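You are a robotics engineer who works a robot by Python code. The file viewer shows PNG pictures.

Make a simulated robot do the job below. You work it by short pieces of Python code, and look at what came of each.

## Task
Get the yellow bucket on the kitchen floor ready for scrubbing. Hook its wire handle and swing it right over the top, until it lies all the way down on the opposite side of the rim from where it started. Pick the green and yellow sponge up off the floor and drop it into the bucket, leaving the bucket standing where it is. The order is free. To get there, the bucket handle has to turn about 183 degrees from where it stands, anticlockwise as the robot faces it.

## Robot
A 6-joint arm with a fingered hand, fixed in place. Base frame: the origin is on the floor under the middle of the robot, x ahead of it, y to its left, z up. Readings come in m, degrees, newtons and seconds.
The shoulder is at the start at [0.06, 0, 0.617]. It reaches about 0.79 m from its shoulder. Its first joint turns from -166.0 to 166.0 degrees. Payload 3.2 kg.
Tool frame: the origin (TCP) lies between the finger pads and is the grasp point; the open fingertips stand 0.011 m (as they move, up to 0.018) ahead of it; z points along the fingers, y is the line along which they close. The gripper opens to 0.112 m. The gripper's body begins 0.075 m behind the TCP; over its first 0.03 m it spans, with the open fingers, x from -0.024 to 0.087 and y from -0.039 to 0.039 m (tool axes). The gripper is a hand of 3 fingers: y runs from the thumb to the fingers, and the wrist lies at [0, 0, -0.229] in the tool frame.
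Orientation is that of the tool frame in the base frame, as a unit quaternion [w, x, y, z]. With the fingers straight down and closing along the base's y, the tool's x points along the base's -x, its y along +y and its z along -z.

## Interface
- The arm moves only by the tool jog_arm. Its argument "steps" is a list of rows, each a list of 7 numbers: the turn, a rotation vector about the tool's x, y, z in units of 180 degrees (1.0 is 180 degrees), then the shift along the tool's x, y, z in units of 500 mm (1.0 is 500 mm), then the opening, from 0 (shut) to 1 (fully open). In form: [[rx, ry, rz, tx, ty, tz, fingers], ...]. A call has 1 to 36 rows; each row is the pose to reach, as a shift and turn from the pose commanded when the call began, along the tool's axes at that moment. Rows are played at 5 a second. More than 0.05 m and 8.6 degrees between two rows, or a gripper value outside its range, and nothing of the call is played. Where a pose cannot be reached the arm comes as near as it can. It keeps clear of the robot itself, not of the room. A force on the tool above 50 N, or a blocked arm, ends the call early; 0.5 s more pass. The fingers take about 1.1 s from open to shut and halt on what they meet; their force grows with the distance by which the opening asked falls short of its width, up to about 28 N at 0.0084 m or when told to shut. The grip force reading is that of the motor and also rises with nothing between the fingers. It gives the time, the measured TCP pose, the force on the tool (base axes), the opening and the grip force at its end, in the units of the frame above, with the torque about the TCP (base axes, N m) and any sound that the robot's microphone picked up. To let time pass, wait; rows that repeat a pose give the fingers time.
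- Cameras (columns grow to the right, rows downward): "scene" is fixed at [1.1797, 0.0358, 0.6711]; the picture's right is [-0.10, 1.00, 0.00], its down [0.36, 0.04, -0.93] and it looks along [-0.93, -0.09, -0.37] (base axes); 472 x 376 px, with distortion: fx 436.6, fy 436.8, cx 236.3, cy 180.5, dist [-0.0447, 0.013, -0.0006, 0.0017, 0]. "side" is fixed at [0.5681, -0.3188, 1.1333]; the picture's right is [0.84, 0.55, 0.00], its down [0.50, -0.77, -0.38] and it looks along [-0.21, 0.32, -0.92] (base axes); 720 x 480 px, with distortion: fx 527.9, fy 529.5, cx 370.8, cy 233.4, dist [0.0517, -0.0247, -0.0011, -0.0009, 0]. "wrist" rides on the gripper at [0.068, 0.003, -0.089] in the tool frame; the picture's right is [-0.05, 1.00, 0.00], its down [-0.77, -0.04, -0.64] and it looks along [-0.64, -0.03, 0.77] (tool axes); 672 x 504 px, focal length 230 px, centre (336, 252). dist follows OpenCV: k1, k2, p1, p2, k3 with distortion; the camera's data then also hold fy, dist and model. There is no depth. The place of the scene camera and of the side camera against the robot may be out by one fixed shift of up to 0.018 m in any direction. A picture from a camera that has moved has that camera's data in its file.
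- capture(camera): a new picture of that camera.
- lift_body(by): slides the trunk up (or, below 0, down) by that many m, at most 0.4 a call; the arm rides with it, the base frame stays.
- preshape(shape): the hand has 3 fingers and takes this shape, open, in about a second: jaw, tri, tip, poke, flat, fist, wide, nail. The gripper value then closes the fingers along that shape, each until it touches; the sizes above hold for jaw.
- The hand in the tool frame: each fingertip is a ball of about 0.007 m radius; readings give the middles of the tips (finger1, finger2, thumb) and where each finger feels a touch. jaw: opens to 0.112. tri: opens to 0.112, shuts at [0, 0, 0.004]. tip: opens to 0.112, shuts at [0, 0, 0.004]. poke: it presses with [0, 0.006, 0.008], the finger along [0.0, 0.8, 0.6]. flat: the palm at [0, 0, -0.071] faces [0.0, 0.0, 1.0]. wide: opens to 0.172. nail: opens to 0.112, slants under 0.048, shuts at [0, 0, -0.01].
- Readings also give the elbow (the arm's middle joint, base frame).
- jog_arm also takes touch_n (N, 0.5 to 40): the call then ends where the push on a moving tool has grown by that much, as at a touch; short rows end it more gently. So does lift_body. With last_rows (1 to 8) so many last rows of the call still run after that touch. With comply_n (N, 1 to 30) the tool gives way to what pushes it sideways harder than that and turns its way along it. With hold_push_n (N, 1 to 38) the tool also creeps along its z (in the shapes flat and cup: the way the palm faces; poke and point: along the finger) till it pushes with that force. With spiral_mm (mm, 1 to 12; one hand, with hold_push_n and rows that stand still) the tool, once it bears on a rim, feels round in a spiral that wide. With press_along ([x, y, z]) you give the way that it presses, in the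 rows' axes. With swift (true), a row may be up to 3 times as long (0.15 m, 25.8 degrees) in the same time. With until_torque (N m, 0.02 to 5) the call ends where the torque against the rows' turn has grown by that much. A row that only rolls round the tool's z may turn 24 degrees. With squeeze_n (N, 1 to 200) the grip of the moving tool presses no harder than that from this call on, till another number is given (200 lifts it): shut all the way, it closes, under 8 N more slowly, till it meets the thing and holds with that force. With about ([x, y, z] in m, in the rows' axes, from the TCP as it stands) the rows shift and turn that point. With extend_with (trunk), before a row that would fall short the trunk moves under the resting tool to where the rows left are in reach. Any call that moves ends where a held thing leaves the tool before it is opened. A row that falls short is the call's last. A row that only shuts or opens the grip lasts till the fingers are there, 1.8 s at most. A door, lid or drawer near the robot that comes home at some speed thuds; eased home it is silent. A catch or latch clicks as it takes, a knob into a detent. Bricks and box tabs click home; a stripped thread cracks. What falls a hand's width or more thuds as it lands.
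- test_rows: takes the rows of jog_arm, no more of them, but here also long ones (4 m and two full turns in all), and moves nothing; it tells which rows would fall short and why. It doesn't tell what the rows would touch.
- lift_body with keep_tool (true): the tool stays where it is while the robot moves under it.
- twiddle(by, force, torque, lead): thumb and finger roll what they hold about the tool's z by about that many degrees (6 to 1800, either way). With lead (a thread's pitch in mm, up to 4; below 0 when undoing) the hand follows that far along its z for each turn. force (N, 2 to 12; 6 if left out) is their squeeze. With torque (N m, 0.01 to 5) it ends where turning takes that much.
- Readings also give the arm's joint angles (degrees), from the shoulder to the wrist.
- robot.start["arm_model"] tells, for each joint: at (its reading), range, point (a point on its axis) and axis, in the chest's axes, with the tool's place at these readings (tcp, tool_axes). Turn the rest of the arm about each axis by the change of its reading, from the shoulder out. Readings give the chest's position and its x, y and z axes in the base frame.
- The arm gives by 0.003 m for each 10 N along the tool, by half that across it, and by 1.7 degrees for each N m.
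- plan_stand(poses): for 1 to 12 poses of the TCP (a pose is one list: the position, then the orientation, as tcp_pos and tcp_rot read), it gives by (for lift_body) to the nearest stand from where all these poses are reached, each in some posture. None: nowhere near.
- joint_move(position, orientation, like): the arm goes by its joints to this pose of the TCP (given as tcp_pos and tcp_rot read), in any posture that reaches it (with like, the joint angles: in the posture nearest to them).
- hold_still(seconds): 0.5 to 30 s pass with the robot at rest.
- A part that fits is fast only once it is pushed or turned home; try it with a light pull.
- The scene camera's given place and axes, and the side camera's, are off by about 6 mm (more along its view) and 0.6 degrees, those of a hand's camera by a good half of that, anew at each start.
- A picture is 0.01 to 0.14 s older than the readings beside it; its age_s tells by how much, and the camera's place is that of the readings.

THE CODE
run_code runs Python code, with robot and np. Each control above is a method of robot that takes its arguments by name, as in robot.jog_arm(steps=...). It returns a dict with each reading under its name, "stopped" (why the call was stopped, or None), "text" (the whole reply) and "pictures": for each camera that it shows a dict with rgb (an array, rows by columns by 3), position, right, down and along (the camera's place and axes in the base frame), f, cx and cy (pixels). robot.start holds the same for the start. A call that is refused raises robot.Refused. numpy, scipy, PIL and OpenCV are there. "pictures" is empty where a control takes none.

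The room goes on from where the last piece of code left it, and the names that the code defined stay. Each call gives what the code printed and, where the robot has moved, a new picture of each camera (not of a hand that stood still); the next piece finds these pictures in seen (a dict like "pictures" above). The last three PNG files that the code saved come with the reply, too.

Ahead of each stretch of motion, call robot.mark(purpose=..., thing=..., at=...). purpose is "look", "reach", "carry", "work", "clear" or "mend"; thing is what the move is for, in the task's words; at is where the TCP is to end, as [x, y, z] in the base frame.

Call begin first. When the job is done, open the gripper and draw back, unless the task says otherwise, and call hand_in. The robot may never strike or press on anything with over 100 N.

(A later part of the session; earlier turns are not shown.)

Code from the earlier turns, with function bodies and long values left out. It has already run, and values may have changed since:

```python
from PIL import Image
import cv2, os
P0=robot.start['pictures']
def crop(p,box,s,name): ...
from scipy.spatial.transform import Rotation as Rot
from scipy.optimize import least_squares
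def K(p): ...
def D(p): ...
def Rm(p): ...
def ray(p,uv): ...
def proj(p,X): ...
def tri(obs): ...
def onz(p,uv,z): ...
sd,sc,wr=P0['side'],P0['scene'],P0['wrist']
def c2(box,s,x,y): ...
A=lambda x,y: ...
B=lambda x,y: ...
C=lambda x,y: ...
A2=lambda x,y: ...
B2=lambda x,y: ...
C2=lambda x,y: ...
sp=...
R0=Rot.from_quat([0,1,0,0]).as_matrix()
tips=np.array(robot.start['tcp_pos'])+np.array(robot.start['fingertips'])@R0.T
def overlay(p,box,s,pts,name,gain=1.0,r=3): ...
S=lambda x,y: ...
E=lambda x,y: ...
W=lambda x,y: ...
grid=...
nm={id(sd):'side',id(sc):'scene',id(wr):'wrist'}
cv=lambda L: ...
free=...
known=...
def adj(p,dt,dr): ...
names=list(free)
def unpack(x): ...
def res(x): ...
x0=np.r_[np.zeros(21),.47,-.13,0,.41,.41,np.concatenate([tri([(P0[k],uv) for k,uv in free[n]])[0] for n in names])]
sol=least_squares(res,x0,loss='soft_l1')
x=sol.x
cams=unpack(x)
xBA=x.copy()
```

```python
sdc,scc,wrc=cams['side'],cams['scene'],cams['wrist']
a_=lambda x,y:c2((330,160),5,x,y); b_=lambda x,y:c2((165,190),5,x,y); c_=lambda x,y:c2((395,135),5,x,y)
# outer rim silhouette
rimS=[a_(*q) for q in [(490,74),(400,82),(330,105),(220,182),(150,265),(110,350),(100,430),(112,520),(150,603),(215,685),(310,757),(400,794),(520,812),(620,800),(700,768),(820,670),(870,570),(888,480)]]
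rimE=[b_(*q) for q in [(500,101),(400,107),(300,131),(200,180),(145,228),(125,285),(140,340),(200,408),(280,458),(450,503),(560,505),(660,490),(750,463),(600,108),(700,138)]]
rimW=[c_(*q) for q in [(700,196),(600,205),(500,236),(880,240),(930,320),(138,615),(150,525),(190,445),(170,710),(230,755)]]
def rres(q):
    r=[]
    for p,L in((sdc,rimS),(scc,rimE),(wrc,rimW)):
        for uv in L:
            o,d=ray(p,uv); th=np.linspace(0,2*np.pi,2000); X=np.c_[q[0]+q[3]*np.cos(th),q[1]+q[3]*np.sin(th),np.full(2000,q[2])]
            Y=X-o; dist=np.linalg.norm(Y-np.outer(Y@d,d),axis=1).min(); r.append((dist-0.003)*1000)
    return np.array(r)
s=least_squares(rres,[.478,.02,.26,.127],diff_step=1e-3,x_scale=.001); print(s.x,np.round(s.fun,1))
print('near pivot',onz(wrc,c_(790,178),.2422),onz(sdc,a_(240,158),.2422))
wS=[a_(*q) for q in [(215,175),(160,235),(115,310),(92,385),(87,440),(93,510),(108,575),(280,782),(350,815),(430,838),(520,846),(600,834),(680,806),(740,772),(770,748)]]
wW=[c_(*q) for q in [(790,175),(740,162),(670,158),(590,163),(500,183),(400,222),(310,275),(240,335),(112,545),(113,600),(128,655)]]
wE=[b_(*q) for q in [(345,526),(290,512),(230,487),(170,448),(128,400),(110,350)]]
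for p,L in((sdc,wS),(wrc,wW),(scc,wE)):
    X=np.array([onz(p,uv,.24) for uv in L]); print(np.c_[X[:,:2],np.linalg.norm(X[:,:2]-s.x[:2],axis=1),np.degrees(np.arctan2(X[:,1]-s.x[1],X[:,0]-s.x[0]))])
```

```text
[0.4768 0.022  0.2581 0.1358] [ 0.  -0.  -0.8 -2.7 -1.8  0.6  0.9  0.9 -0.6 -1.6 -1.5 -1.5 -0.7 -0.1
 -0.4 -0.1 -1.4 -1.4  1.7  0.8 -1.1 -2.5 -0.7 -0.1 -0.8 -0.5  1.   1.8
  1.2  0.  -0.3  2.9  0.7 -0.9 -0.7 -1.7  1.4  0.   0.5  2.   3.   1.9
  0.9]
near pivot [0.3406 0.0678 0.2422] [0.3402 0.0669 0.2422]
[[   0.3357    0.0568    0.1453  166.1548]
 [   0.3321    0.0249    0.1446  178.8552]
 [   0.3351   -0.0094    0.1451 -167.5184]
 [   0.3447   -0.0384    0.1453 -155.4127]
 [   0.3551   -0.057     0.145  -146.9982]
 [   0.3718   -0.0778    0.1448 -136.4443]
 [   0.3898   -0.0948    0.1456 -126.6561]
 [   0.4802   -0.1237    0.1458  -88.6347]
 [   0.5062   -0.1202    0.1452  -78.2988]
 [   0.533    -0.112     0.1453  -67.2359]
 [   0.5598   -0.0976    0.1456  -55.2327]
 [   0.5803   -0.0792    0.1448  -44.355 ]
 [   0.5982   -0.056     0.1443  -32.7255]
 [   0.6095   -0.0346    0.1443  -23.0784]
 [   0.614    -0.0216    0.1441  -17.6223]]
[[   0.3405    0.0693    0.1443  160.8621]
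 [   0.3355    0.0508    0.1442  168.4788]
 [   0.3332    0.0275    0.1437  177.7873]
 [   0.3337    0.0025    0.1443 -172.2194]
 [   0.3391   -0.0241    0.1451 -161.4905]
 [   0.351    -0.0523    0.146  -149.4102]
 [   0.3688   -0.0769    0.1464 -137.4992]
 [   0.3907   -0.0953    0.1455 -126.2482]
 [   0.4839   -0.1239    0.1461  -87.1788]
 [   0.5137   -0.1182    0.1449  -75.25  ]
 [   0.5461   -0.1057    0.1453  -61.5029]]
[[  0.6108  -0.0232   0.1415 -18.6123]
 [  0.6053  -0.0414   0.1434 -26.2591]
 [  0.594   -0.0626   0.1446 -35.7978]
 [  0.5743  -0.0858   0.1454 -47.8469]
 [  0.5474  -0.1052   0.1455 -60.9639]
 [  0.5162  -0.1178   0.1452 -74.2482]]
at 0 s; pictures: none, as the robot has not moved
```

```python
am=robot.start['arm_model']
q0=np.array(am['at']);PT=np.array(am['point']);AX=np.array(am['axis']);RG=np.array(am['range'])
def fk(q,chest):
    R=np.eye(3);t=np.zeros(3);pts=[]
    for i in range(7):
        pts.append(R@PT[i]+t+chest)
        if i==2: continue
        Ri=Rot.from_rotvec(AX[i]/np.linalg.norm(AX[i])*np.radians(q[i]-q0[i])).as_matrix()
        t=t+R@(PT[i]-Ri@PT[i]);R=R@Ri
    return R@np.array(am['tcp'])+t+chest,R@np.array(am['tool_axes']).T,np.array(pts)
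def ik(p,R,qs,chest):
    idx=[0,1,3,4,5,6]
    def f(v):
        q=np.zeros(7);q[idx]=v;pp,RR,_=fk(q,chest);return np.r_[(pp-p)*1000,np.degrees(Rot.from_matrix(RR@R.T).as_rotvec())*3]
    s=least_squares(f,np.clip(qs[idx],RG[idx,0]+.1,RG[idx,1]-.1),bounds=(RG[idx,0],RG[idx,1]));q=np.zeros(7);q[idx]=s.x;return q,np.linalg.norm(s.fun)
def quat(R): x,y,z,w=Rot.from_matrix(R).as_quat(); return [w,x,y,z]
def Rq(q): return Rot.from_quat([q[1],q[2],q[3],q[0]]).as_matrix()
def frame(y,z):
    y=np.array(y,float);z=np.array(z,float);z/=np.linalg.norm(z);y=y-z*(y@z);y/=np.linalg.norm(y);return np.c_[np.cross(y,z),y,z]
Z=np.array([0,0,1.])
SP=x[26:].reshape(-1,3)[[names.index('sp%d'%i) for i in range(4)]]
spc=SP.mean(0); L=(SP[1]-SP[0]+SP[2]-SP[3])/2; Wd=(SP[3]-SP[0]+SP[2]-SP[1])/2
print(spc,np.linalg.norm(L),np.linalg.norm(Wd),np.degrees(np.arctan2(L[1],L[0])),np.degrees(np.arctan2(Wd[1],Wd[0])))
ang=np.radians(16.8); wy=np.array([np.cos(ang),np.sin(ang),0]); ly=np.array([-np.sin(ang),np.cos(ang),0])
chest=np.array([0.0004,0.0009,0.5172])
for tl in(0,8,12,15,20):
    t=np.radians(tl);Rs=frame(wy,-Z*np.cos(t)-ly*np.sin(t));ps=np.array([spc[0],spc[1],.018])
    print(tl,ik(ps,Rs,q0,chest),robot.plan_stand(poses=[list(ps)+quat(Rs)])['text'])
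cB=np.array([.4772,.0225,.2422]);an=np.radians(-18.1);av=np.array([np.cos(an),np.sin(an),0]);uv_=np.array([np.sin(an),-np.cos(an),0])
def Rpsi(psi):
    p=np.radians(psi);return frame(-np.sin(p)*uv_+np.cos(p)*Z,-(np.cos(p)*uv_+np.sin(p)*Z))
def gp(phi,r=.144): p=np.radians(phi);return cB+r*(np.cos(p)*uv_+np.sin(p)*Z)
q=q0.copy()
for phi,psi in[(0,45),(20,50),(45,60),(90,80),(135,95),(165,105),(180,105),(180,110),(180,115)]:
    R=Rpsi(psi);q,e=ik(gp(phi)+R[:,2]*.015,R,q,chest);print(phi,psi,np.round(q,0),round(e,1))
sp_out=[a_(*q) for q in [(600,88),(670,110),(740,143),(790,175),(820,212),(850,280),(875,360),(888,440)]]
X=np.array([onz(sdc,uv,.26) for uv in sp_out])-cB;print(np.c_[X@av,X@uv_])
```

```text
[ 0.4084 -0.3384  0.031 ] 0.09430752380432847 0.06415316710532218 106.88144334515377 16.739734632304984
0 (array([ 44.2887, 105.522 ,   0.    ,  28.9192, -14.034 ,  53.1111,
       -75.1254]), np.float64(1.3825656213558819e-11)) by: None
8 (array([ 42.3647,  97.2722,   0.    ,  50.0795, -17.022 ,  30.1852,
       -58.689 ]), np.float64(3.8626721207650396e-13)) by: -0.1
12 (array([ 41.3259,  95.4283,   0.    ,  56.2109, -25.1352,  22.1513,
       -45.746 ]), np.float64(4.795045912339787e-13)) by: -0.1
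15 (array([  39.9116,   93.0125,    0.    ,   66.2074,  119.8311,  -11.9457,
       -172.    ]), np.float64(11.55660577648811)) by: -0.1
20 (array([  39.1111,   93.7591,    0.    ,   64.9639,  115.3221,  -13.7723,
       -166.3902]), np.float64(1.544615481071128e-13)) by: -0.1
0 45 [  39.   63.    0.   93.   34.   67. -171.] 0.0
20 50 [  36.   53.    0.   99.   32.   63. -164.] 0.0
45 60 [  27.   40.    0.  105.   26.   56. -145.] 0.0
90 80 [  2.  33.   0.  99.  -1.  53. -97.] 0.0
135 95 [-17.  49.   0.  78. -23.  66. -70.] 0.0
165 105 [-23.  66.   0.  58. -34.  78. -65.] 0.0
180 105 [-24.  72.   0.  54. -34.  76. -63.] 0.0
180 110 [-25.  77.   0.  45. -40.  86. -65.] 0.0
180 115 [-27.  83.   0.  33. -48.  99. -71.] 0.0
[[-0.0762 -0.1162]
 [-0.0532 -0.1302]
 [-0.0271 -0.141 ]
 [-0.0061 -0.1463]
 [ 0.0116 -0.1445]
 [ 0.0379 -0.1342]
 [ 0.0659 -0.1195]
 [ 0.0905 -0.1019]]
at 0 s; pictures: scene, wrist, side
```

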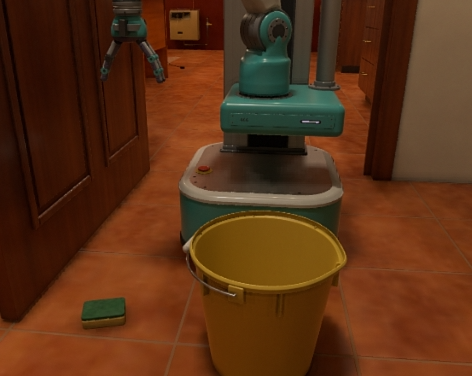

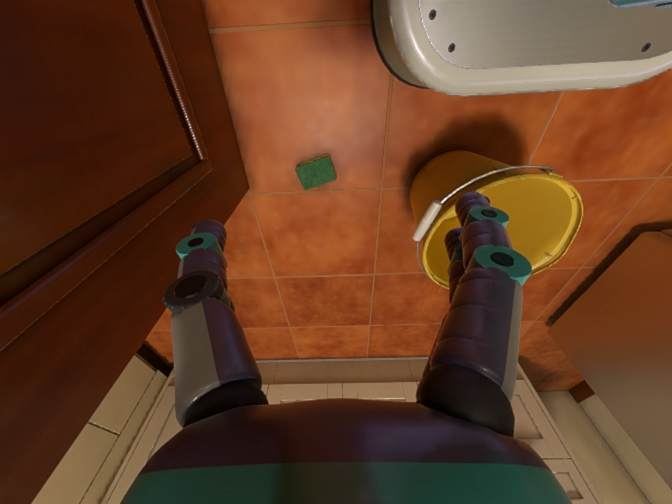

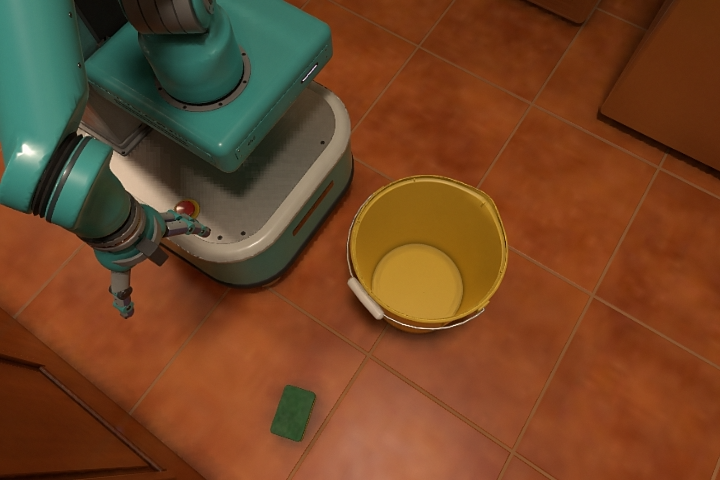

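```python
from scipy.spatial.transform import Slerp
st={'p':np.array(robot.start['tcp_pos']),'R':Rq(robot.start['tcp_rot']),'o':1.0,'r':robot.start}
def rows_of(poses):
    out=[]
    for p,R,o in poses:
        out.append([float(v) for v in np.r_[Rot.from_matrix(st['R'].T@R).as_rotvec()/np.pi,st['R'].T@(p-st['p'])/.5,np.clip(o,0,1)]])
    return out
def steps_ok(poses):
    P=[(st['p'],st['R'],0)]+list(poses)
    return max(np.linalg.norm(b[0]-a[0]) for a,b in zip(P,P[1:])),max(np.degrees(Rot.from_matrix(a[1].T@b[1]).magnitude()) for a,b in zip(P,P[1:]))
def jpath(poses):
    q=np.array(st['r']['joint angles'],float);ch=np.array(st['r']['chest position']);Q=[]
    for p,R,o in poses:
        q,e=ik(p,R,q,ch);Q.append(np.r_[q,e])
    return np.round(np.array(Q),0)
def go(poses,**kw):
    r=robot.jog_arm(steps=rows_of(poses),**kw);st['r']=r
    if r['stopped']: st['p']=np.array(r['tcp_pos']);st['R']=Rq(r['tcp_rot'])
    else: st['p'],st['R']=poses[-1][0].copy(),poses[-1][1].copy()
    st['o']=poses[-1][2];print(r['text']);print('cmd',st['p']);return r
def ease(n):
    s=np.arange(1,n+1)/n;return .5*s+.5*(3*s**2-2*s**3)
def bez(P,s):
    P=[np.array(p,float) for p in P]
    while len(P)>1:P=[a*(1-s)+b*s for a,b in zip(P,P[1:])]
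    return P[0]
def slerp(R0,R1,s): return R0@Rot.from_rotvec(Rot.from_matrix(R0.T@R1).as_rotvec()*float(np.clip(s,0,1))).as_matrix()
t=np.radians(8);Rs=frame(wy,-Z*np.cos(t)-ly*np.sin(t));ps=np.array([spc[0],spc[1],.018])
pre=ps-Rs[:,2]*.085
robot.mark(purpose='reach',thing='green and yellow sponge',at=list(map(float,ps)))
r=robot.lift_body(by=-0.1);print(r['text']);st['r']=r;st['p']=np.array(r['tcp_pos']);st['R']=Rq(r['tcp_rot'])
p0,Ra=st['p'].copy(),st['R'].copy()
poses=[(bez([p0,pre-Rs[:,2]*.17,pre],s),slerp(Ra,Rs,s),1-.14*s) for s in ease(12)]
print(steps_ok(poses));print(jpath(poses))
tr=robot.test_rows(steps=rows_of(poses+[(ps,Rs,.86)]));print(tr['text']);print({k:v for k,v in tr.items() if k not in('pictures','text')})
```

```text
clock: 1.8
tcp_pos: [0.2592, -0.2804, 0.429]
tcp_rot: [0.0, 0.0, 1.0, -0.001]
ft_force: [-0.3, -0.6, -1.3]
ft_torque: [0.02, -0.02, 0.01]
width: 0.1119
grip_force: 0.0
shape: jaw
fingertips: [[0.0103, 0.0618, 0.0051], [-0.0095, 0.0612, 0.0051], [-0.0004, -0.0629, 0.0041]]
joint angles: [54.7, 16.5, 0.0, 111.5, -16.4, 60.7, -161.0]
elbow: [0.1272, -0.0946, 0.7931]
trunk travel left (down, up): [0.0, 0.59]
chest position: [0.0003, -0.0007, 0.5168]
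chest axes: [[1.0, 0.0, 0.0], [0.0, 1.0, 0.0], [0.0, 0.0, 1.0]]
(np.float64(0.03788630632022771), np.float64(7.620671567752326))
[[  53.   19.    0.  111.  -15.   57. -155.    0.]
 [  51.   24.    0.  110.  -14.   53. -146.    0.]
 [  49.   29.    0.  108.  -12.   48. -137.    0.]
 [  47.   34.    0.  106.  -11.   43. -127.    0.]
 [  46.   41.    0.  103.  -11.   39. -116.    0.]
 [  44.   47.    0.   99.  -10.   35. -105.    0.]
 [  43.   53.    0.   95.  -11.   31.  -95.    0.]
 [  43.   59.    0.   90.  -12.   28.  -84.    0.]
 [  42.   65.    0.   86.  -14.   27.  -74.    0.]
 [  42.   70.    0.   81.  -15.   25.  -66.    0.]
 [  41.   75.    0.   77.  -17.   25.  -59.    0.]
 [  41.   78.    0.   74.  -18.   25.  -54.    0.]]
every row is in reach
fingertips at the last pose, as now bent (base frame): [[0.464, -0.311, 0.01], [0.47, -0.33, 0.012], [0.347, -0.356, 0.012]]
{'stopped': None, 'every row is in reach': '', 'fingertips at the last pose, as now bent (base frame)': [[0.464, -0.311, 0.01], [0.47, -0.33, 0.012], [0.347, -0.356, 0.012]]}
at 2 s; pictures: scene, wrist, side
```

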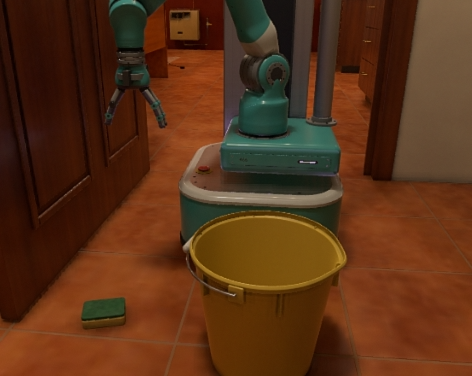

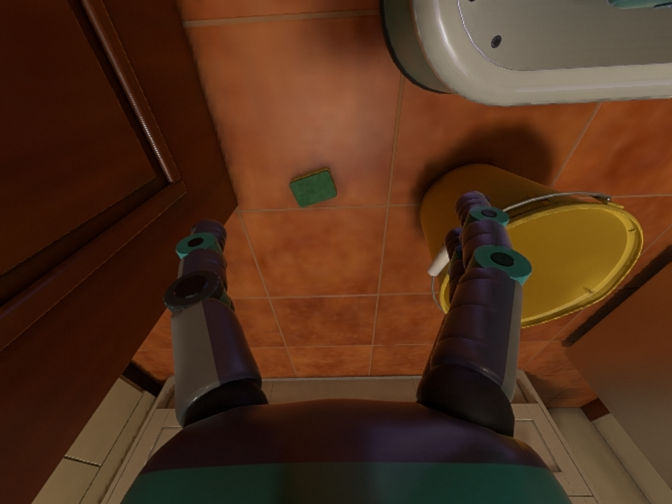

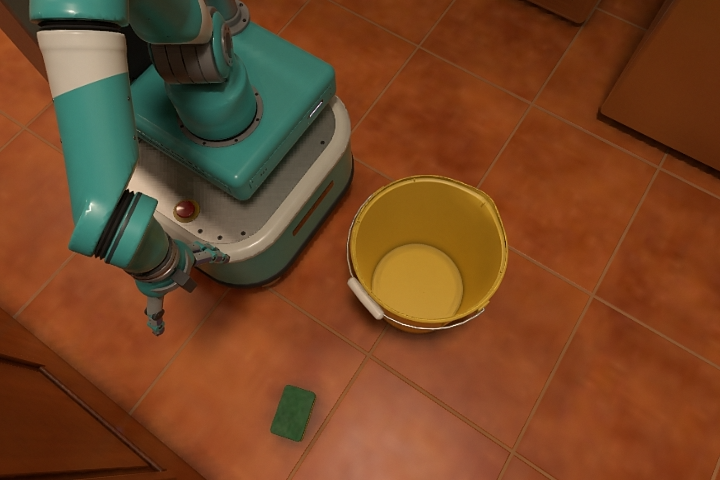

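```python
P1=dict(seen)
r=go(poses)
```

```text
clock: 4.5
tcp_pos: [0.4045, -0.3253, 0.0985]
tcp_rot: [0.055, 0.595, 0.801, -0.04]
ft_force: [0.0, 0.7, -1.1]
ft_torque: [0.02, -0.02, 0.0]
width: 0.0967
grip_force: 0.0
shape: jaw
fingertips: [[0.0101, 0.0542, 0.0048], [-0.0102, 0.0554, 0.0049], [-0.0001, -0.0554, 0.0033]]
joint angles: [41.5, 78.5, 0.0, 74.1, -17.4, 24.3, -54.1]
elbow: [0.2816, -0.1951, 0.5418]
joints allow a turn about the tool's z of: [220.0, -120.0]
trunk travel left (down, up): [0.0, 0.59]
chest position: [0.0003, -0.0007, 0.5168]
chest axes: [[1.0, 0.0, 0.0], [0.0, 1.0, 0.0], [0.0, 0.0, 1.0]]
cmd [ 0.405  -0.3271  0.1022]
at 5 s; pictures: scene, wrist, side
```

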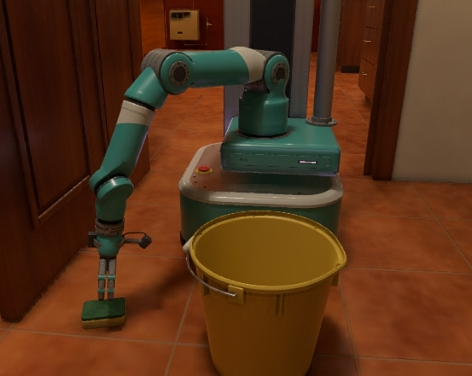

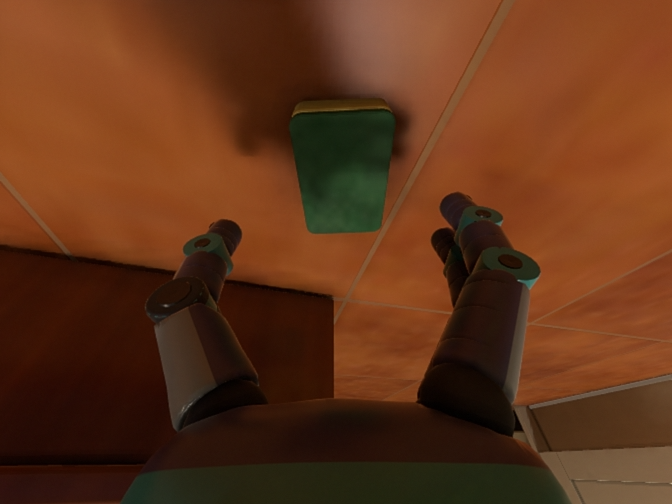

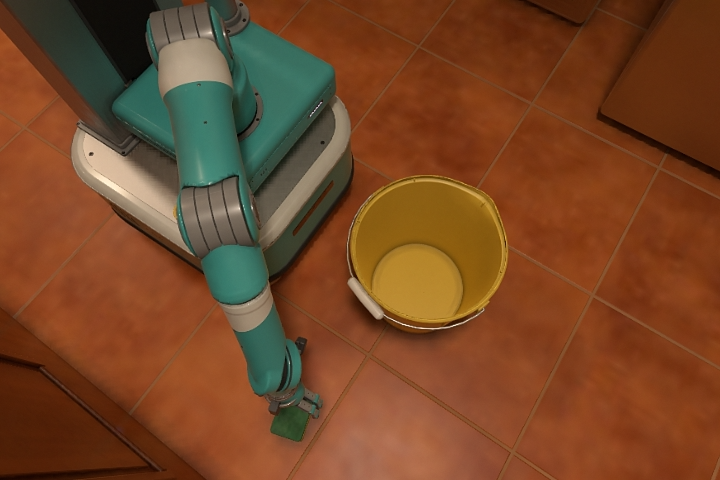

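```python
P2=dict(seen)
def wcorr(p):
    # apply the fitted mount correction (given in the start tool frame) to a wrist picture
    Rw0=Rm(wr);Rw=Rm(p);T=Rw.T@Rw0
    return adj(p,T@xBA[15:18],T@xBA[18:21])
w2=wcorr(P2['wrist'])
for p in(P2['wrist'],w2):
    X=np.array([onz(p,uv,.031) for uv in[(288,113),(395,109),(381,232),(307,234)]]);print(X,X.mean(0))
overlay(w2,(230,70,450,270),4,SP,'a.png',1.4)
overlay(P2['scene'],(70,200,170,340),7,[],'b.png',1.6)
```

```text
[[ 0.3701 -0.2969  0.031 ]
 [ 0.4287 -0.2803  0.031 ]
 [ 0.4569 -0.3702  0.031 ]
 [ 0.3949 -0.3876  0.031 ]] [ 0.4127 -0.3338  0.031 ]
[[ 0.3702 -0.2957  0.031 ]
 [ 0.4286 -0.2789  0.031 ]
 [ 0.4571 -0.3683  0.031 ]
 [ 0.3954 -0.386   0.031 ]] [ 0.4128 -0.3322  0.031 ]
at 5 s; pictures: a.png, b.png
```

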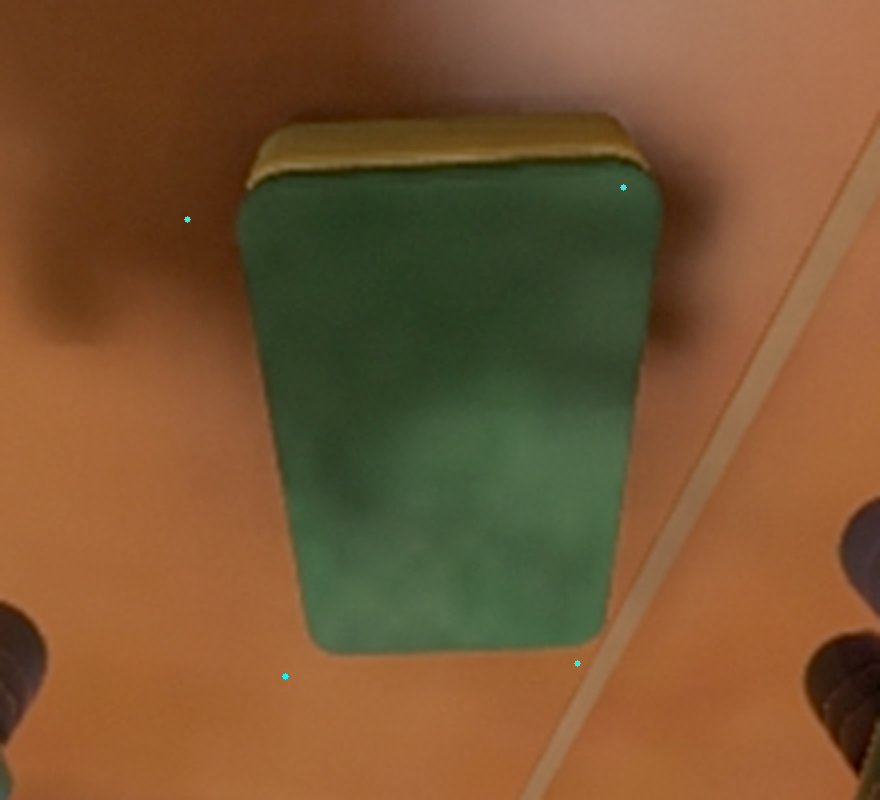

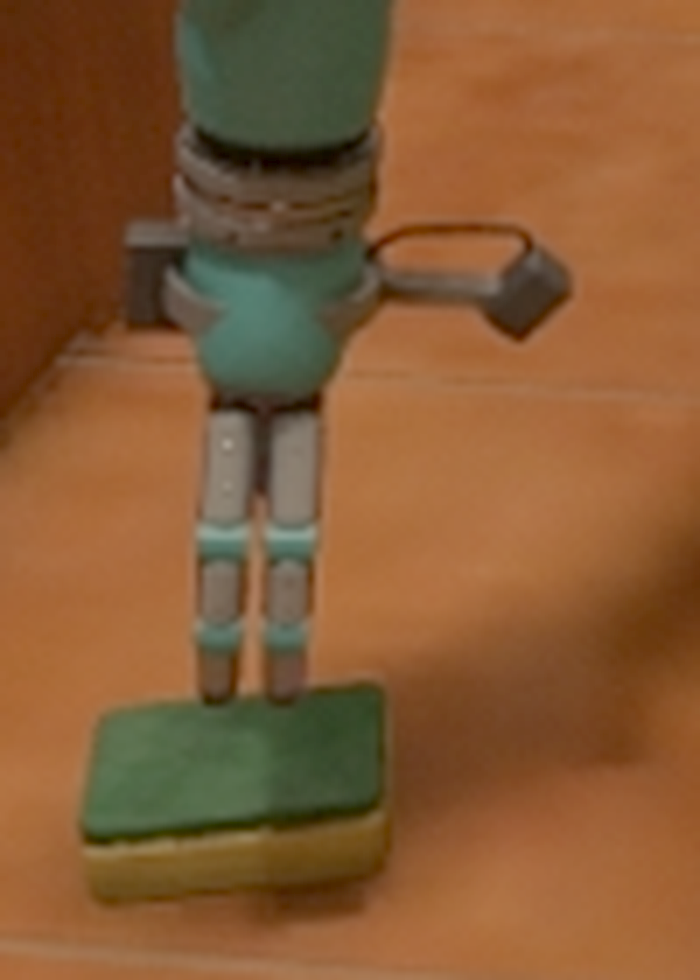

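```python
st['p']=np.array(st['r']['tcp_pos'])+np.array([0,0,.0005])
ps=np.array([.4118,-.3350,.019])
robot.mark(purpose='reach',thing='green and yellow sponge',at=list(map(float,ps)))
p0=st['p'].copy()
poses=[(bez([p0,ps-Rs[:,2]*.04,ps],s),Rs,.86) for s in (.3,.6,.82,.95,1)]+[(ps,Rs,.3)]
r=go(poses,squeeze_n=7)
```

```text
clock: 7.2
tcp_pos: [0.4119, -0.336, 0.0206]
tcp_rot: [0.056, 0.594, 0.801, -0.041]
ft_force: [0.1, 0.2, -1.1]
ft_torque: [-0.01, -0.01, -0.04]
width: 0.0527
grip_force: 5.4
shape: jaw
fingertips: [[0.0107, 0.0289, 0.0056], [-0.0097, 0.0278, 0.0049], [0.0, -0.0388, 0.0036]]
joint angles: [41.9, 96.6, 0.0, 51.1, -16.8, 29.9, -58.4]
elbow: [0.2742, -0.1942, 0.4493]
joints allow a turn about the tool's z of: [230.0, -110.0]
trunk travel left (down, up): [0.0, 0.59]
chest position: [0.0003, -0.0007, 0.5168]
chest axes: [[1.0, 0.0, 0.0001], [0.0, 1.0, 0.0], [-0.0001, 0.0, 1.0]]
cmd [ 0.4118 -0.335   0.019 ]
at 7 s; pictures: scene, wrist, side
```

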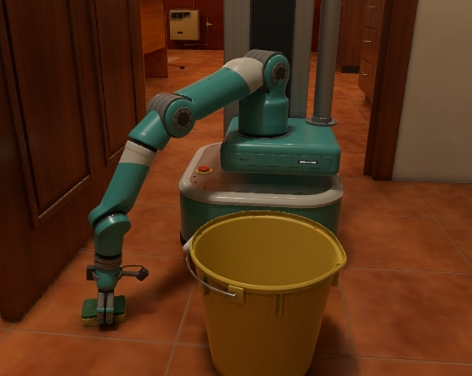

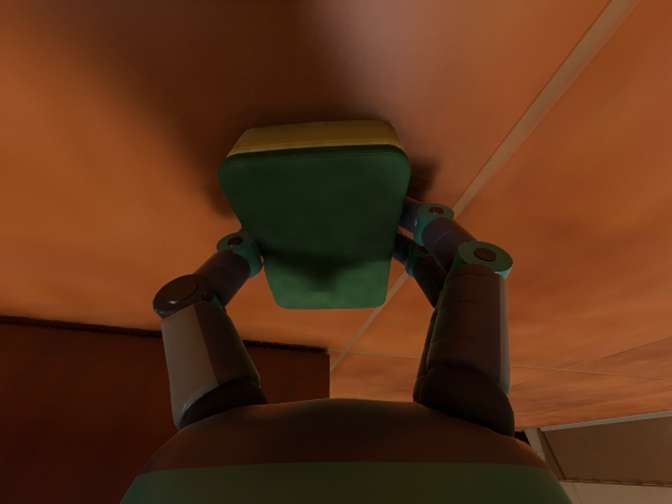

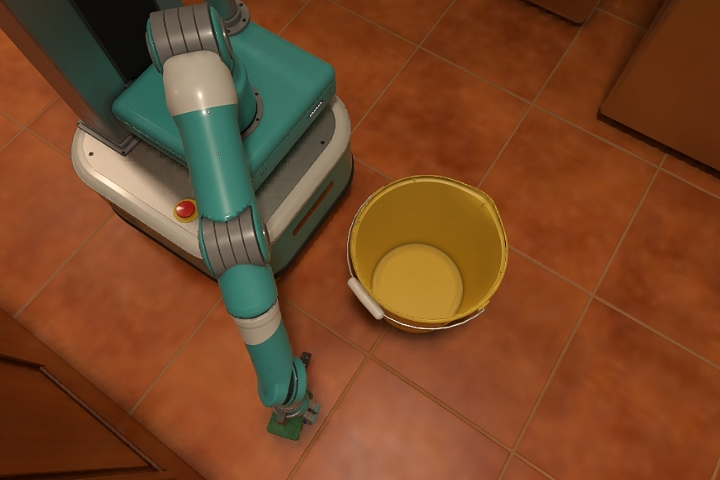

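```python
def resample(fun,n,e=None):
    ss=np.linspace(0,1,400);P=np.array([fun(s) for s in ss]);d=np.r_[0,np.cumsum(np.linalg.norm(np.diff(P,axis=0),axis=1))]
    e=ease(n) if e is None else e
    return np.interp(e*d[-1],d,ss),e,d[-1]
drop=np.array([cB[0],cB[1]-.005,.205]);Rd=Rpsi(90)
p0=st['p'].copy();Ra=st['R'].copy()
f=lambda s:bez([p0,p0+[-.005,.02,.40],[cB[0]-.01,cB[1]-.03,.50],drop],s)
ss,e,Ln=resample(f,20)
poses=[(f(s),slerp(Ra,Rd,(k-.1)/.75),.3) for s,k in zip(ss,e)]
body=np.array([[sx*.05,sy*.04,.016] for sx in(-1,0,1) for sy in(-1,0,1)]+[[.087,sy*.02,z] for sy in(-1,1) for z in(-.075,-.105)])
def clear(p,R):
    X=p+body@R.T;rr=np.linalg.norm(X[:,:2]-cB[:2],axis=1)
    return np.min(np.hypot(np.maximum(np.abs(rr-.14)-.016,0),np.maximum(X[:,2]-.263,0)))
print(Ln,steps_ok(poses));print(np.c_[[p for p,_,_ in poses],[clear(p,R) for p,R,_ in poses]]);print(jpath(poses))
print(robot.test_rows(steps=rows_of(poses))['text'])
```

```text
0.7090416083601063 (np.float64(0.04417096689971067), np.float64(4.626786994858477))
[[ 0.4116 -0.3337  0.0393  0.109 ]
 [ 0.4115 -0.3314  0.0642  0.1068]
 [ 0.4116 -0.3276  0.0933  0.1034]
 [ 0.4121 -0.3217  0.1258  0.1007]
 [ 0.413  -0.3132  0.1611  0.0961]
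 [ 0.4145 -0.3016  0.1982  0.0916]
 [ 0.4168 -0.2861  0.2361  0.0901]
 [ 0.4199 -0.2662  0.2736  0.0768]
 [ 0.4241 -0.2413  0.3093  0.0587]
 [ 0.4295 -0.211   0.3409  0.0627]
 [ 0.4361 -0.1752  0.3658  0.0836]
 [ 0.4438 -0.1348  0.3802  0.0992]
 [ 0.4521 -0.0933  0.3802  0.1002]
 [ 0.4597 -0.0563  0.3649  0.0852]
 [ 0.4658 -0.0281  0.3389  0.0625]
 [ 0.4702 -0.0089  0.3086  0.0455]
 [ 0.4732  0.0035  0.2781  0.0451]
 [ 0.4751  0.011   0.2498  0.051 ]
 [ 0.4764  0.0153  0.2252  0.0506]
 [ 0.4772  0.0175  0.205   0.0389]]
[[ 41.  92.   0.  57. -17.  28. -56.   0.]
 [ 41.  86.   0.  64. -18.  27. -55.   0.]
 [ 41.  80.   0.  71. -18.  26. -55.   0.]
 [ 41.  74.   0.  77. -17.  27. -59.   0.]
 [ 40.  68.   0.  82. -15.  28. -64.   0.]
 [ 39.  61.   0.  87. -15.  31. -69.   0.]
 [ 37.  55.   0.  91. -14.  34. -74.   0.]
 [ 35.  48.   0.  94. -14.  38. -78.   0.]
 [ 32.  42.   0.  97. -15.  43. -82.   0.]
 [ 29.  37.   0.  99. -15.  48. -85.   0.]
 [ 24.  33.   0. 100. -16.  52. -87.   0.]
 [ 18.  30.   0. 101. -17.  55. -87.   0.]
 [ 13.  30.   0. 101. -16.  55. -86.   0.]
 [  7.  32.   0. 101. -15.  53. -85.   0.]
 [  4.  36.   0. 101. -14.  50. -84.   0.]
 [  1.  41.   0. 100. -12.  45. -85.   0.]
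 [ -1.  45.   0.  99. -11.  41. -82.   0.]
 [ -2.  50.   0.  98. -10.  37. -80.   0.]
 [ -2.  54.   0.  97.  -9.  34. -78.   0.]
 [ -2.  57.   0.  95.  -8.  32. -78.   0.]]
every row is in reach
fingertips at the last pose, as now bent (base frame): [[0.476, 0.047, 0.202], [0.495, 0.04, 0.202], [0.465, -0.022, 0.204]]
at 7 s; pictures: scene, wrist, side
```

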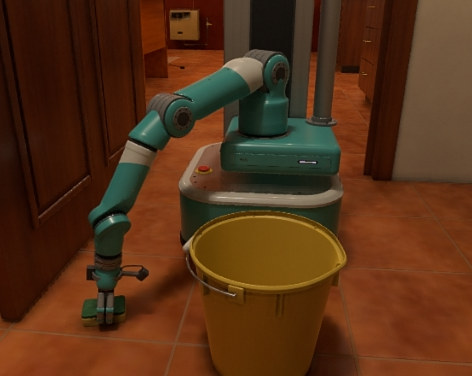

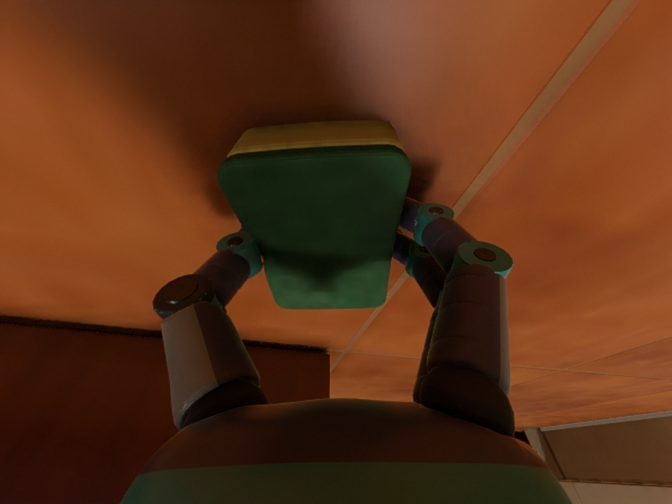

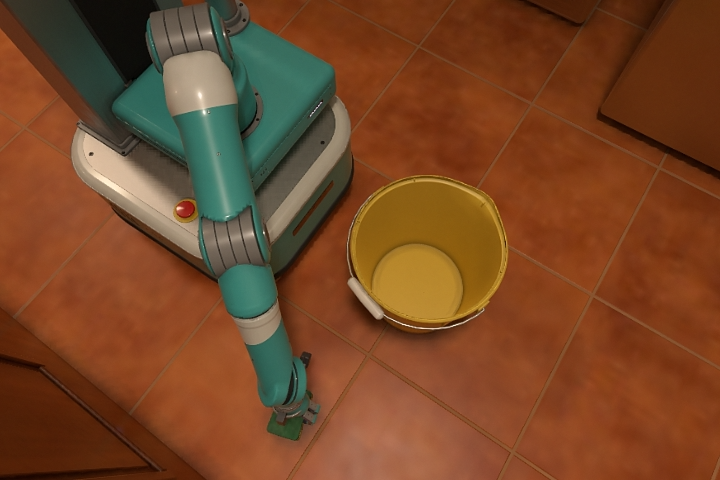

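```python
P3=dict(seen);r3=st['r']
robot.mark(purpose='carry',thing='green and yellow sponge',at=list(map(float,drop)))
r=go(poses)
```

```text
clock: 11.7
tcp_pos: [0.477, 0.0181, 0.2041]
tcp_rot: [0.0, 0.158, 0.987, 0.002]
ft_force: [-0.6, 0.4, 0.3]
ft_torque: [-0.06, 0.01, -0.02]
width: 0.0373
grip_force: 6.8
shape: jaw
fingertips: [[0.01, 0.0211, 0.0042], [-0.0093, 0.02, 0.0036], [0.0, -0.0299, 0.0035]]
joint angles: [-2.4, 57.1, 0.0, 95.2, -7.9, 32.2, -77.9]
elbow: [0.3243, 0.0114, 0.647]
joints allow a turn about the tool's z of: [250.0, -90.0]
trunk travel left (down, up): [0.0, 0.59]
chest position: [0.0003, -0.0007, 0.5168]
chest axes: [[1.0, 0.0, 0.0], [0.0, 1.0, -0.0001], [0.0, 0.0001, 1.0]]
cmd [0.4772 0.0175 0.205 ]
at 12 s; pictures: scene, wrist, side
```

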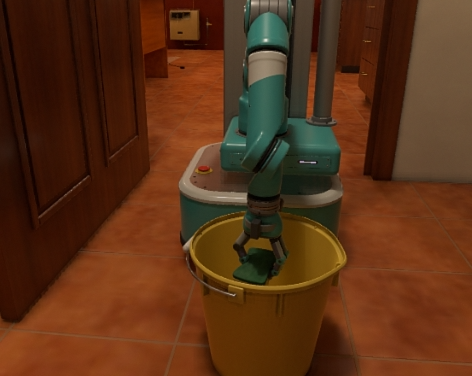

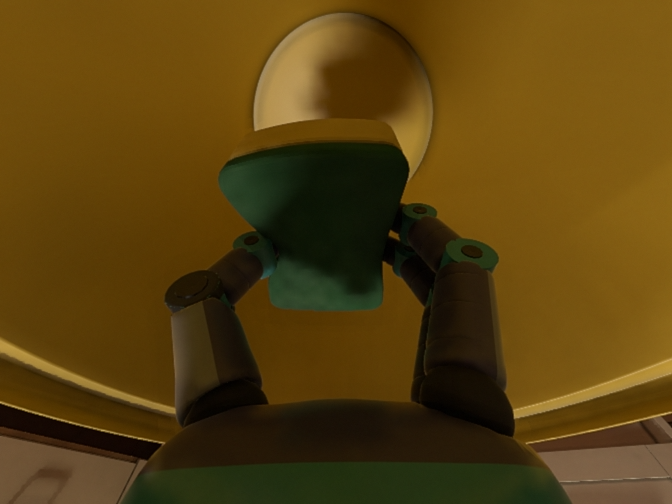

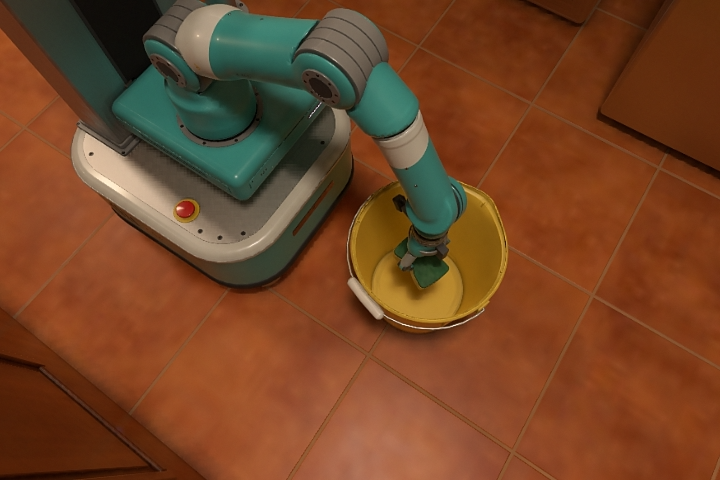

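```python
P4=dict(seen);r4=st['r']
wt=dict(wr);p_s=np.array(robot.start['tcp_pos'])
wt['position']=R0.T@(np.array(wr['position'])-p_s)
for k in('right','down','along'): wt[k]=R0.T@np.array(wr[k])
def onx(uv,xx):
    o,d=ray(wt,uv);return (o+d*(xx-o[0])/d[0])[1:]
for nme,th,fi in[('112',[(190,286),(195,242)],[(502,259),(489,213)]),('97',[(174,294),(202,243)],[(510,260),(483,213)]),('53',[(180,291),(236,241)],[(486,255),(436,210)]),('37',[(191,285),(251,240)],[(472,251),(419,210)])]:
    print(nme,'thumb',[onx(u,.0095) for u in th],'finger',[onx(u,.0185) for u in fi])
overlay(P4['scene'],(180,185,355,310),6,[],'a.png',1.7)
overlay(P4['wrist'],(140,110,540,440),3,[],'b.png',1.9)
```

```text
112 thumb [array([-0.0498, -0.0359]), array([-0.0603, -0.0107])] finger [array([ 0.0482, -0.0375]), array([ 0.0576, -0.0115])]
97 thumb [array([-0.0535, -0.0392]), array([-0.0569, -0.0116])] finger [array([ 0.0502, -0.038 ]), array([ 0.0554, -0.0114])]
53 thumb [array([-0.0521, -0.038 ]), array([-0.0427, -0.0111])] finger [array([ 0.0446, -0.0355]), array([ 0.039 , -0.0077])]
37 thumb [array([-0.0497, -0.0355]), array([-0.0364, -0.0108])] finger [array([ 0.0414, -0.0334]), array([ 0.0325, -0.0072])]
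at 12 s; pictures: a.png, b.png
```

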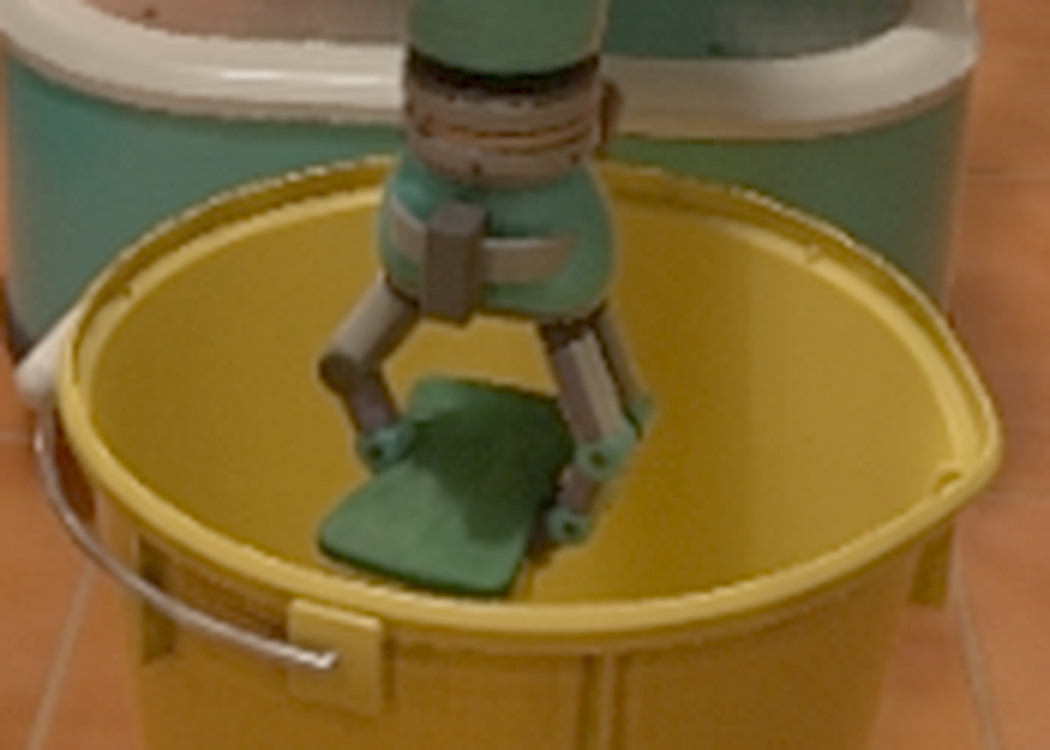

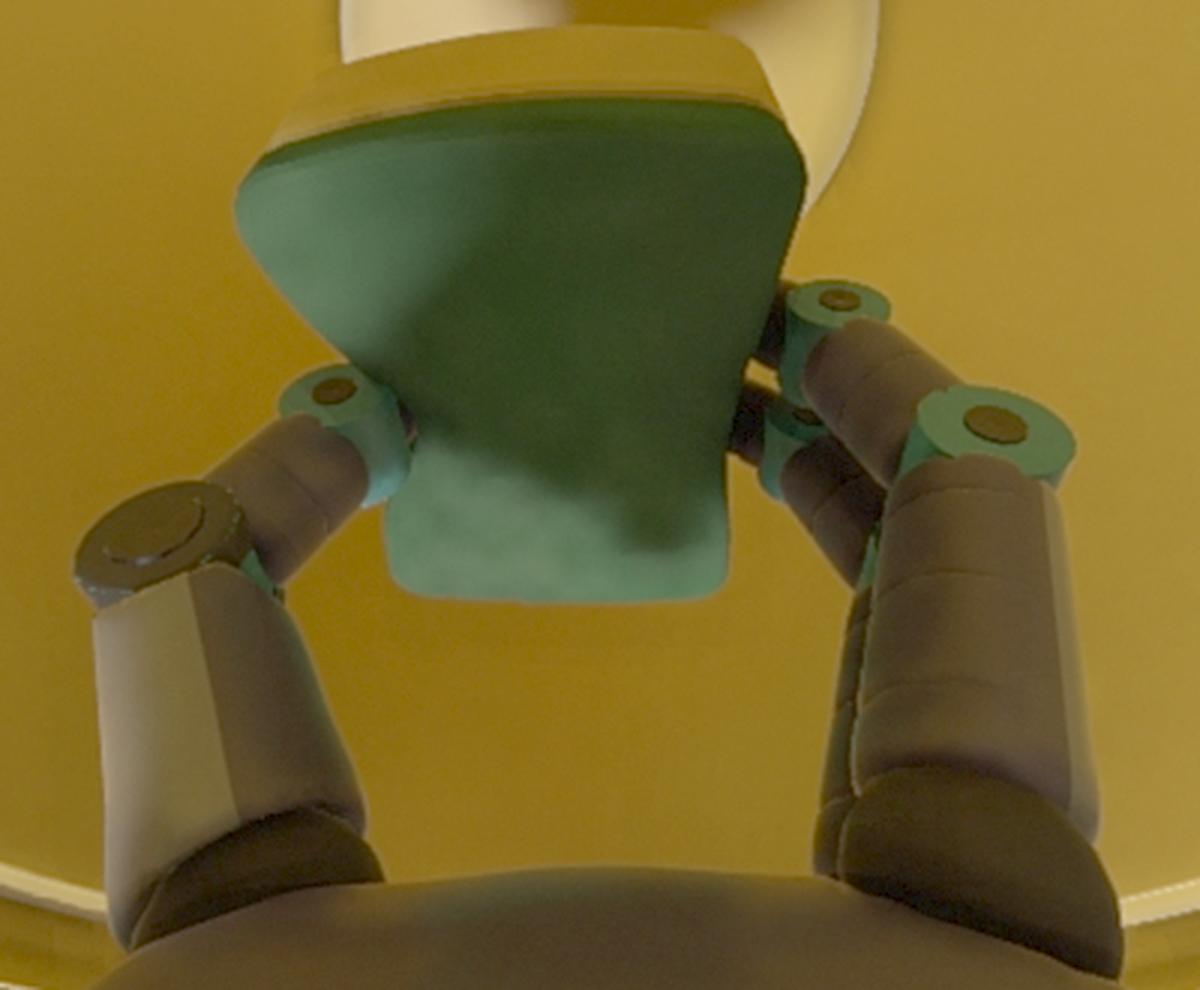

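```python
def rz(r,z,a=0.): return np.array([cB[0],cB[1],0])+r*uv_+z*Z+a*av
def torz(X): X=np.atleast_2d(X);Y=X-[cB[0],cB[1],0];return np.c_[Y@uv_,Y[:,2],Y@av]
def digit(w):
    # centre line (|y|,z) of tip, last joint, middle joint at opening w
    ty=w/2+.0075
    return np.array([[ty,.004],[np.interp(ty,[.007,.021,.030,.039,.055,.063],[.019,.030,.0364,.0427,.056,.060]),-.010],[np.interp(ty,[.007,.021,.030,.039,.055,.063],[.037,.044,.049,.052,.053,.050]),-.036],[.024,-.078]])
def dpts(p,R,o,sg):
    d=digit(o*.112);d=np.concatenate([np.linspace(a,b,8) for a,b in zip(d,d[1:])]);return torz(p+np.c_[np.zeros(len(d)),sg*d[:,0],d[:,1]]@R.T)[:,:2]
def gaps(p,R,o,g=(.144,.238)):
    out=[]
    for sg in(-1,1):
        X=dpts(p,R,o,sg);rim=np.array([[.1355,.259],[.128,.25],[.127,.24],[.125,.22],[.123,.2]]);rim=np.r_[rim,rim*[-1,1],[[-.143,.259]]]
        out+=[np.linalg.norm(X[:,None]-rim[None],axis=2).min()-.0105,np.linalg.norm(X-g,axis=1).min()-.0165]
    return np.round(np.array(out)*1000,1)
PS0=54
hov=rz(.152,.292);p0=st['p'].copy();Ra=st['R'].copy()
f=lambda s:bez([p0,p0+[0,0,.12],rz(.12,.37),hov],s)
ss,e,Ln=resample(f,9)
poses=[(f(s),Rpsi(90+(PS0-90)*np.clip((k-.15)/.85,0,1)),.8-.13*k) for s,k in zip(ss,e)]
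print(Ln,steps_ok(poses))
for p,R,o in poses: print(torz(p)[0],gaps(p,R,o))
hook=(rz(.129,.238),Rpsi(PS0),.42)
print(gaps(*hook));print(jpath(poses+[hook]))
print(robot.test_rows(steps=rows_of(poses+[hook]))['text'])
```

```text
0.24357505398787935 (np.float64(0.03357766464009182), np.float64(5.867828612926656))
[0.0056 0.2227 0.0015] [ 56.6  68.7  67.7 157.6]
[0.0099 0.247  0.0015] [ 55.   66.4  75.3 162.9]
[0.0204 0.2748 0.0013] [ 49.7  62.6  91.  161.6]
[0.0389 0.3017 0.0011] [ 45.8  59.7 120.9 152.7]
[0.0654 0.3222 0.0008] [ 41.   57.5 127.1 141.1]
[0.0967 0.3308 0.0004] [ 38.9  54.  110.1 125.4]
[0.1253 0.3239 0.0002] [ 38.   47.   88.3 104.7]
[0.1435 0.3075 0.    ] [38.  38.  66.5 83.2]
[0.152 0.292 0.   ] [40.2 32.1 50.  66.6]
[16.5  5.9 16.  28.5]
[[  -2.   54.    0.   97.   -9.   34.  -78.    0.]
 [  -1.   50.    0.   98.   -7.   36.  -81.    0.]
 [   3.   45.    0.  102.    2.   37.  -94.    0.]
 [   9.   40.    0.  104.   10.   40. -108.    0.]
 [  16.   38.    0.  106.   17.   46. -122.    0.]
 [  23.   38.    0.  106.   21.   52. -136.    0.]
 [  30.   41.    0.  104.   23.   57. -147.    0.]
 [  35.   46.    0.  101.   25.   61. -155.    0.]
 [  37.   50.    0.   99.   27.   63. -160.    0.]
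 [  34.   57.    0.   99.   35.   56. -163.    0.]]
every row is in reach
fingertips at the last pose, as now bent (base frame): [[0.433, -0.08, 0.249], [0.452, -0.087, 0.248], [0.43, -0.123, 0.219]]
at 12 s; pictures: scene, wrist, side
```

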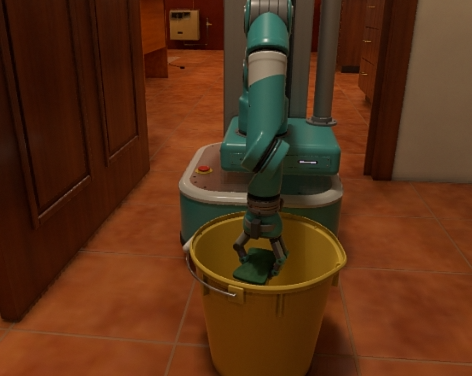

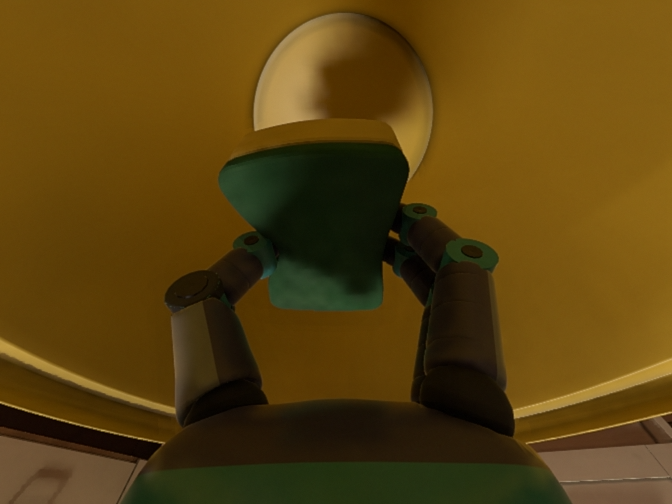

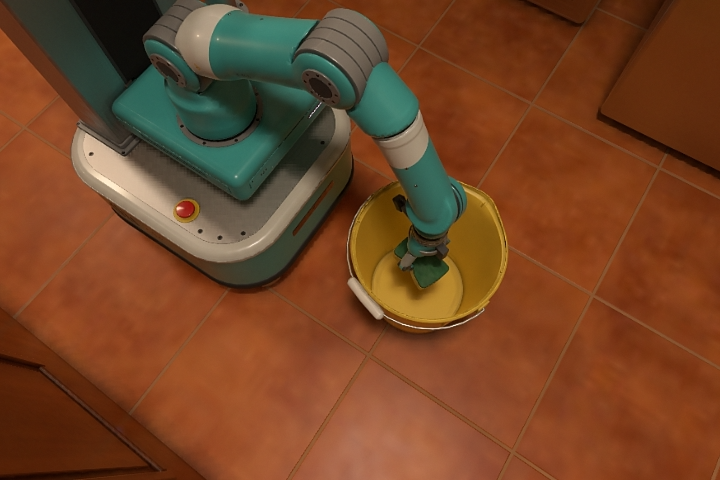

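```python
robot.mark(purpose='clear',thing='green and yellow sponge',at=list(map(float,st['p'])))
r=go([(st['p'].copy(),st['R'].copy(),.8)])
```

```text
clock: 13.0
tcp_pos: [0.4772, 0.0178, 0.2044]
tcp_rot: [0.0, 0.158, 0.987, 0.002]
ft_force: [0.1, 0.0, 0.3]
mean force: [0.0, 0.15, 0.17]
ft_torque: [-0.02, 0.0, 0.03]
width: 0.0902
grip_force: 0.0
shape: jaw
fingertips: [[0.01, 0.0522, 0.0038], [-0.0094, 0.0519, 0.0046], [0.0003, -0.0514, 0.0043]]
joint angles: [-2.3, 57.0, 0.0, 95.3, -7.8, 32.1, -78.0]
elbow: [0.3248, 0.0106, 0.6493]
joints allow a turn about the tool's z of: [250.0, -90.0]
trunk travel left (down, up): [0.0, 0.59]
chest position: [0.0003, -0.0007, 0.5168]
chest axes: [[1.0, 0.0, 0.0], [0.0, 1.0, -0.0001], [0.0, 0.0001, 1.0]]
heard: thud
cmd [0.4772 0.0175 0.205 ]
at 13 s; pictures: scene, wrist, side
```

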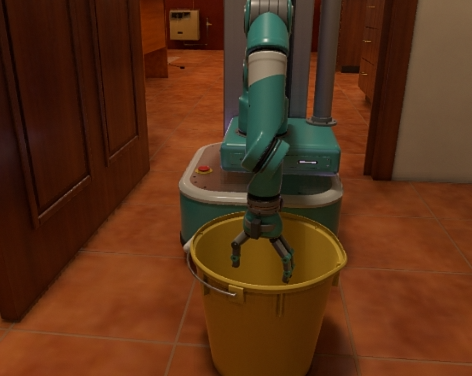

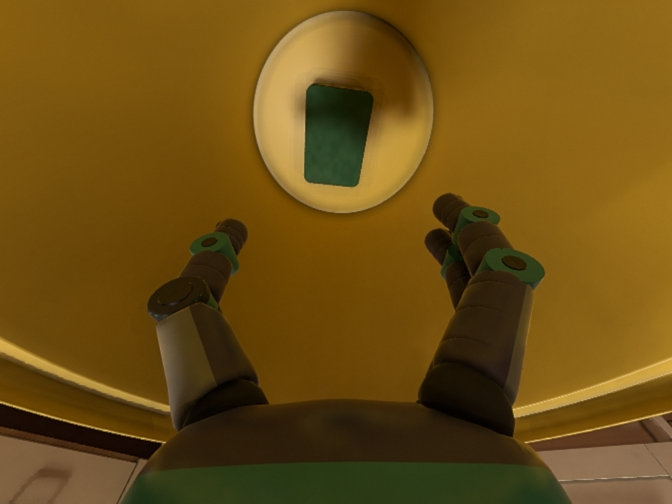

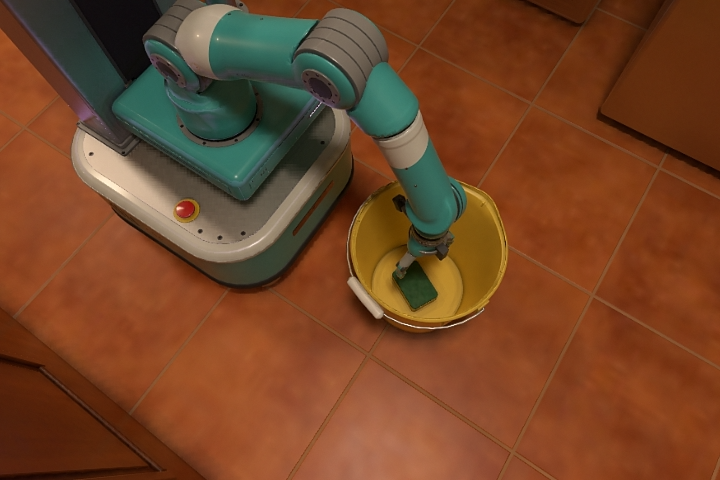

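```python
P5=dict(seen);r5=st['r']
robot.mark(purpose='reach',thing='wire handle of the yellow bucket',at=list(map(float,hook[0])))
r=go(poses)
```

```text
clock: 15.2
tcp_pos: [0.4309, -0.1247, 0.2926]
tcp_rot: [0.05, 0.151, 0.938, 0.307]
ft_force: [0.0, 0.2, 0.1]
ft_torque: [-0.03, 0.0, -0.02]
width: 0.0753
grip_force: 0.0
shape: jaw
fingertips: [[0.0099, 0.0435, 0.0041], [-0.0097, 0.0436, 0.0046], [-0.0008, -0.0462, 0.0033]]
joint angles: [37.5, 49.9, 0.0, 98.4, 26.1, 63.6, -159.7]
elbow: [0.2595, -0.1527, 0.6825]
joints allow a turn about the tool's z of: [330.0, -10.0]
trunk travel left (down, up): [0.0, 0.59]
chest position: [0.0003, -0.0007, 0.5168]
chest axes: [[1.0, 0.0, 0.0], [0.0, 1.0, 0.0], [0.0, 0.0, 1.0]]
cmd [ 0.43  -0.122  0.292]
at 15 s; pictures: scene, wrist, side
```

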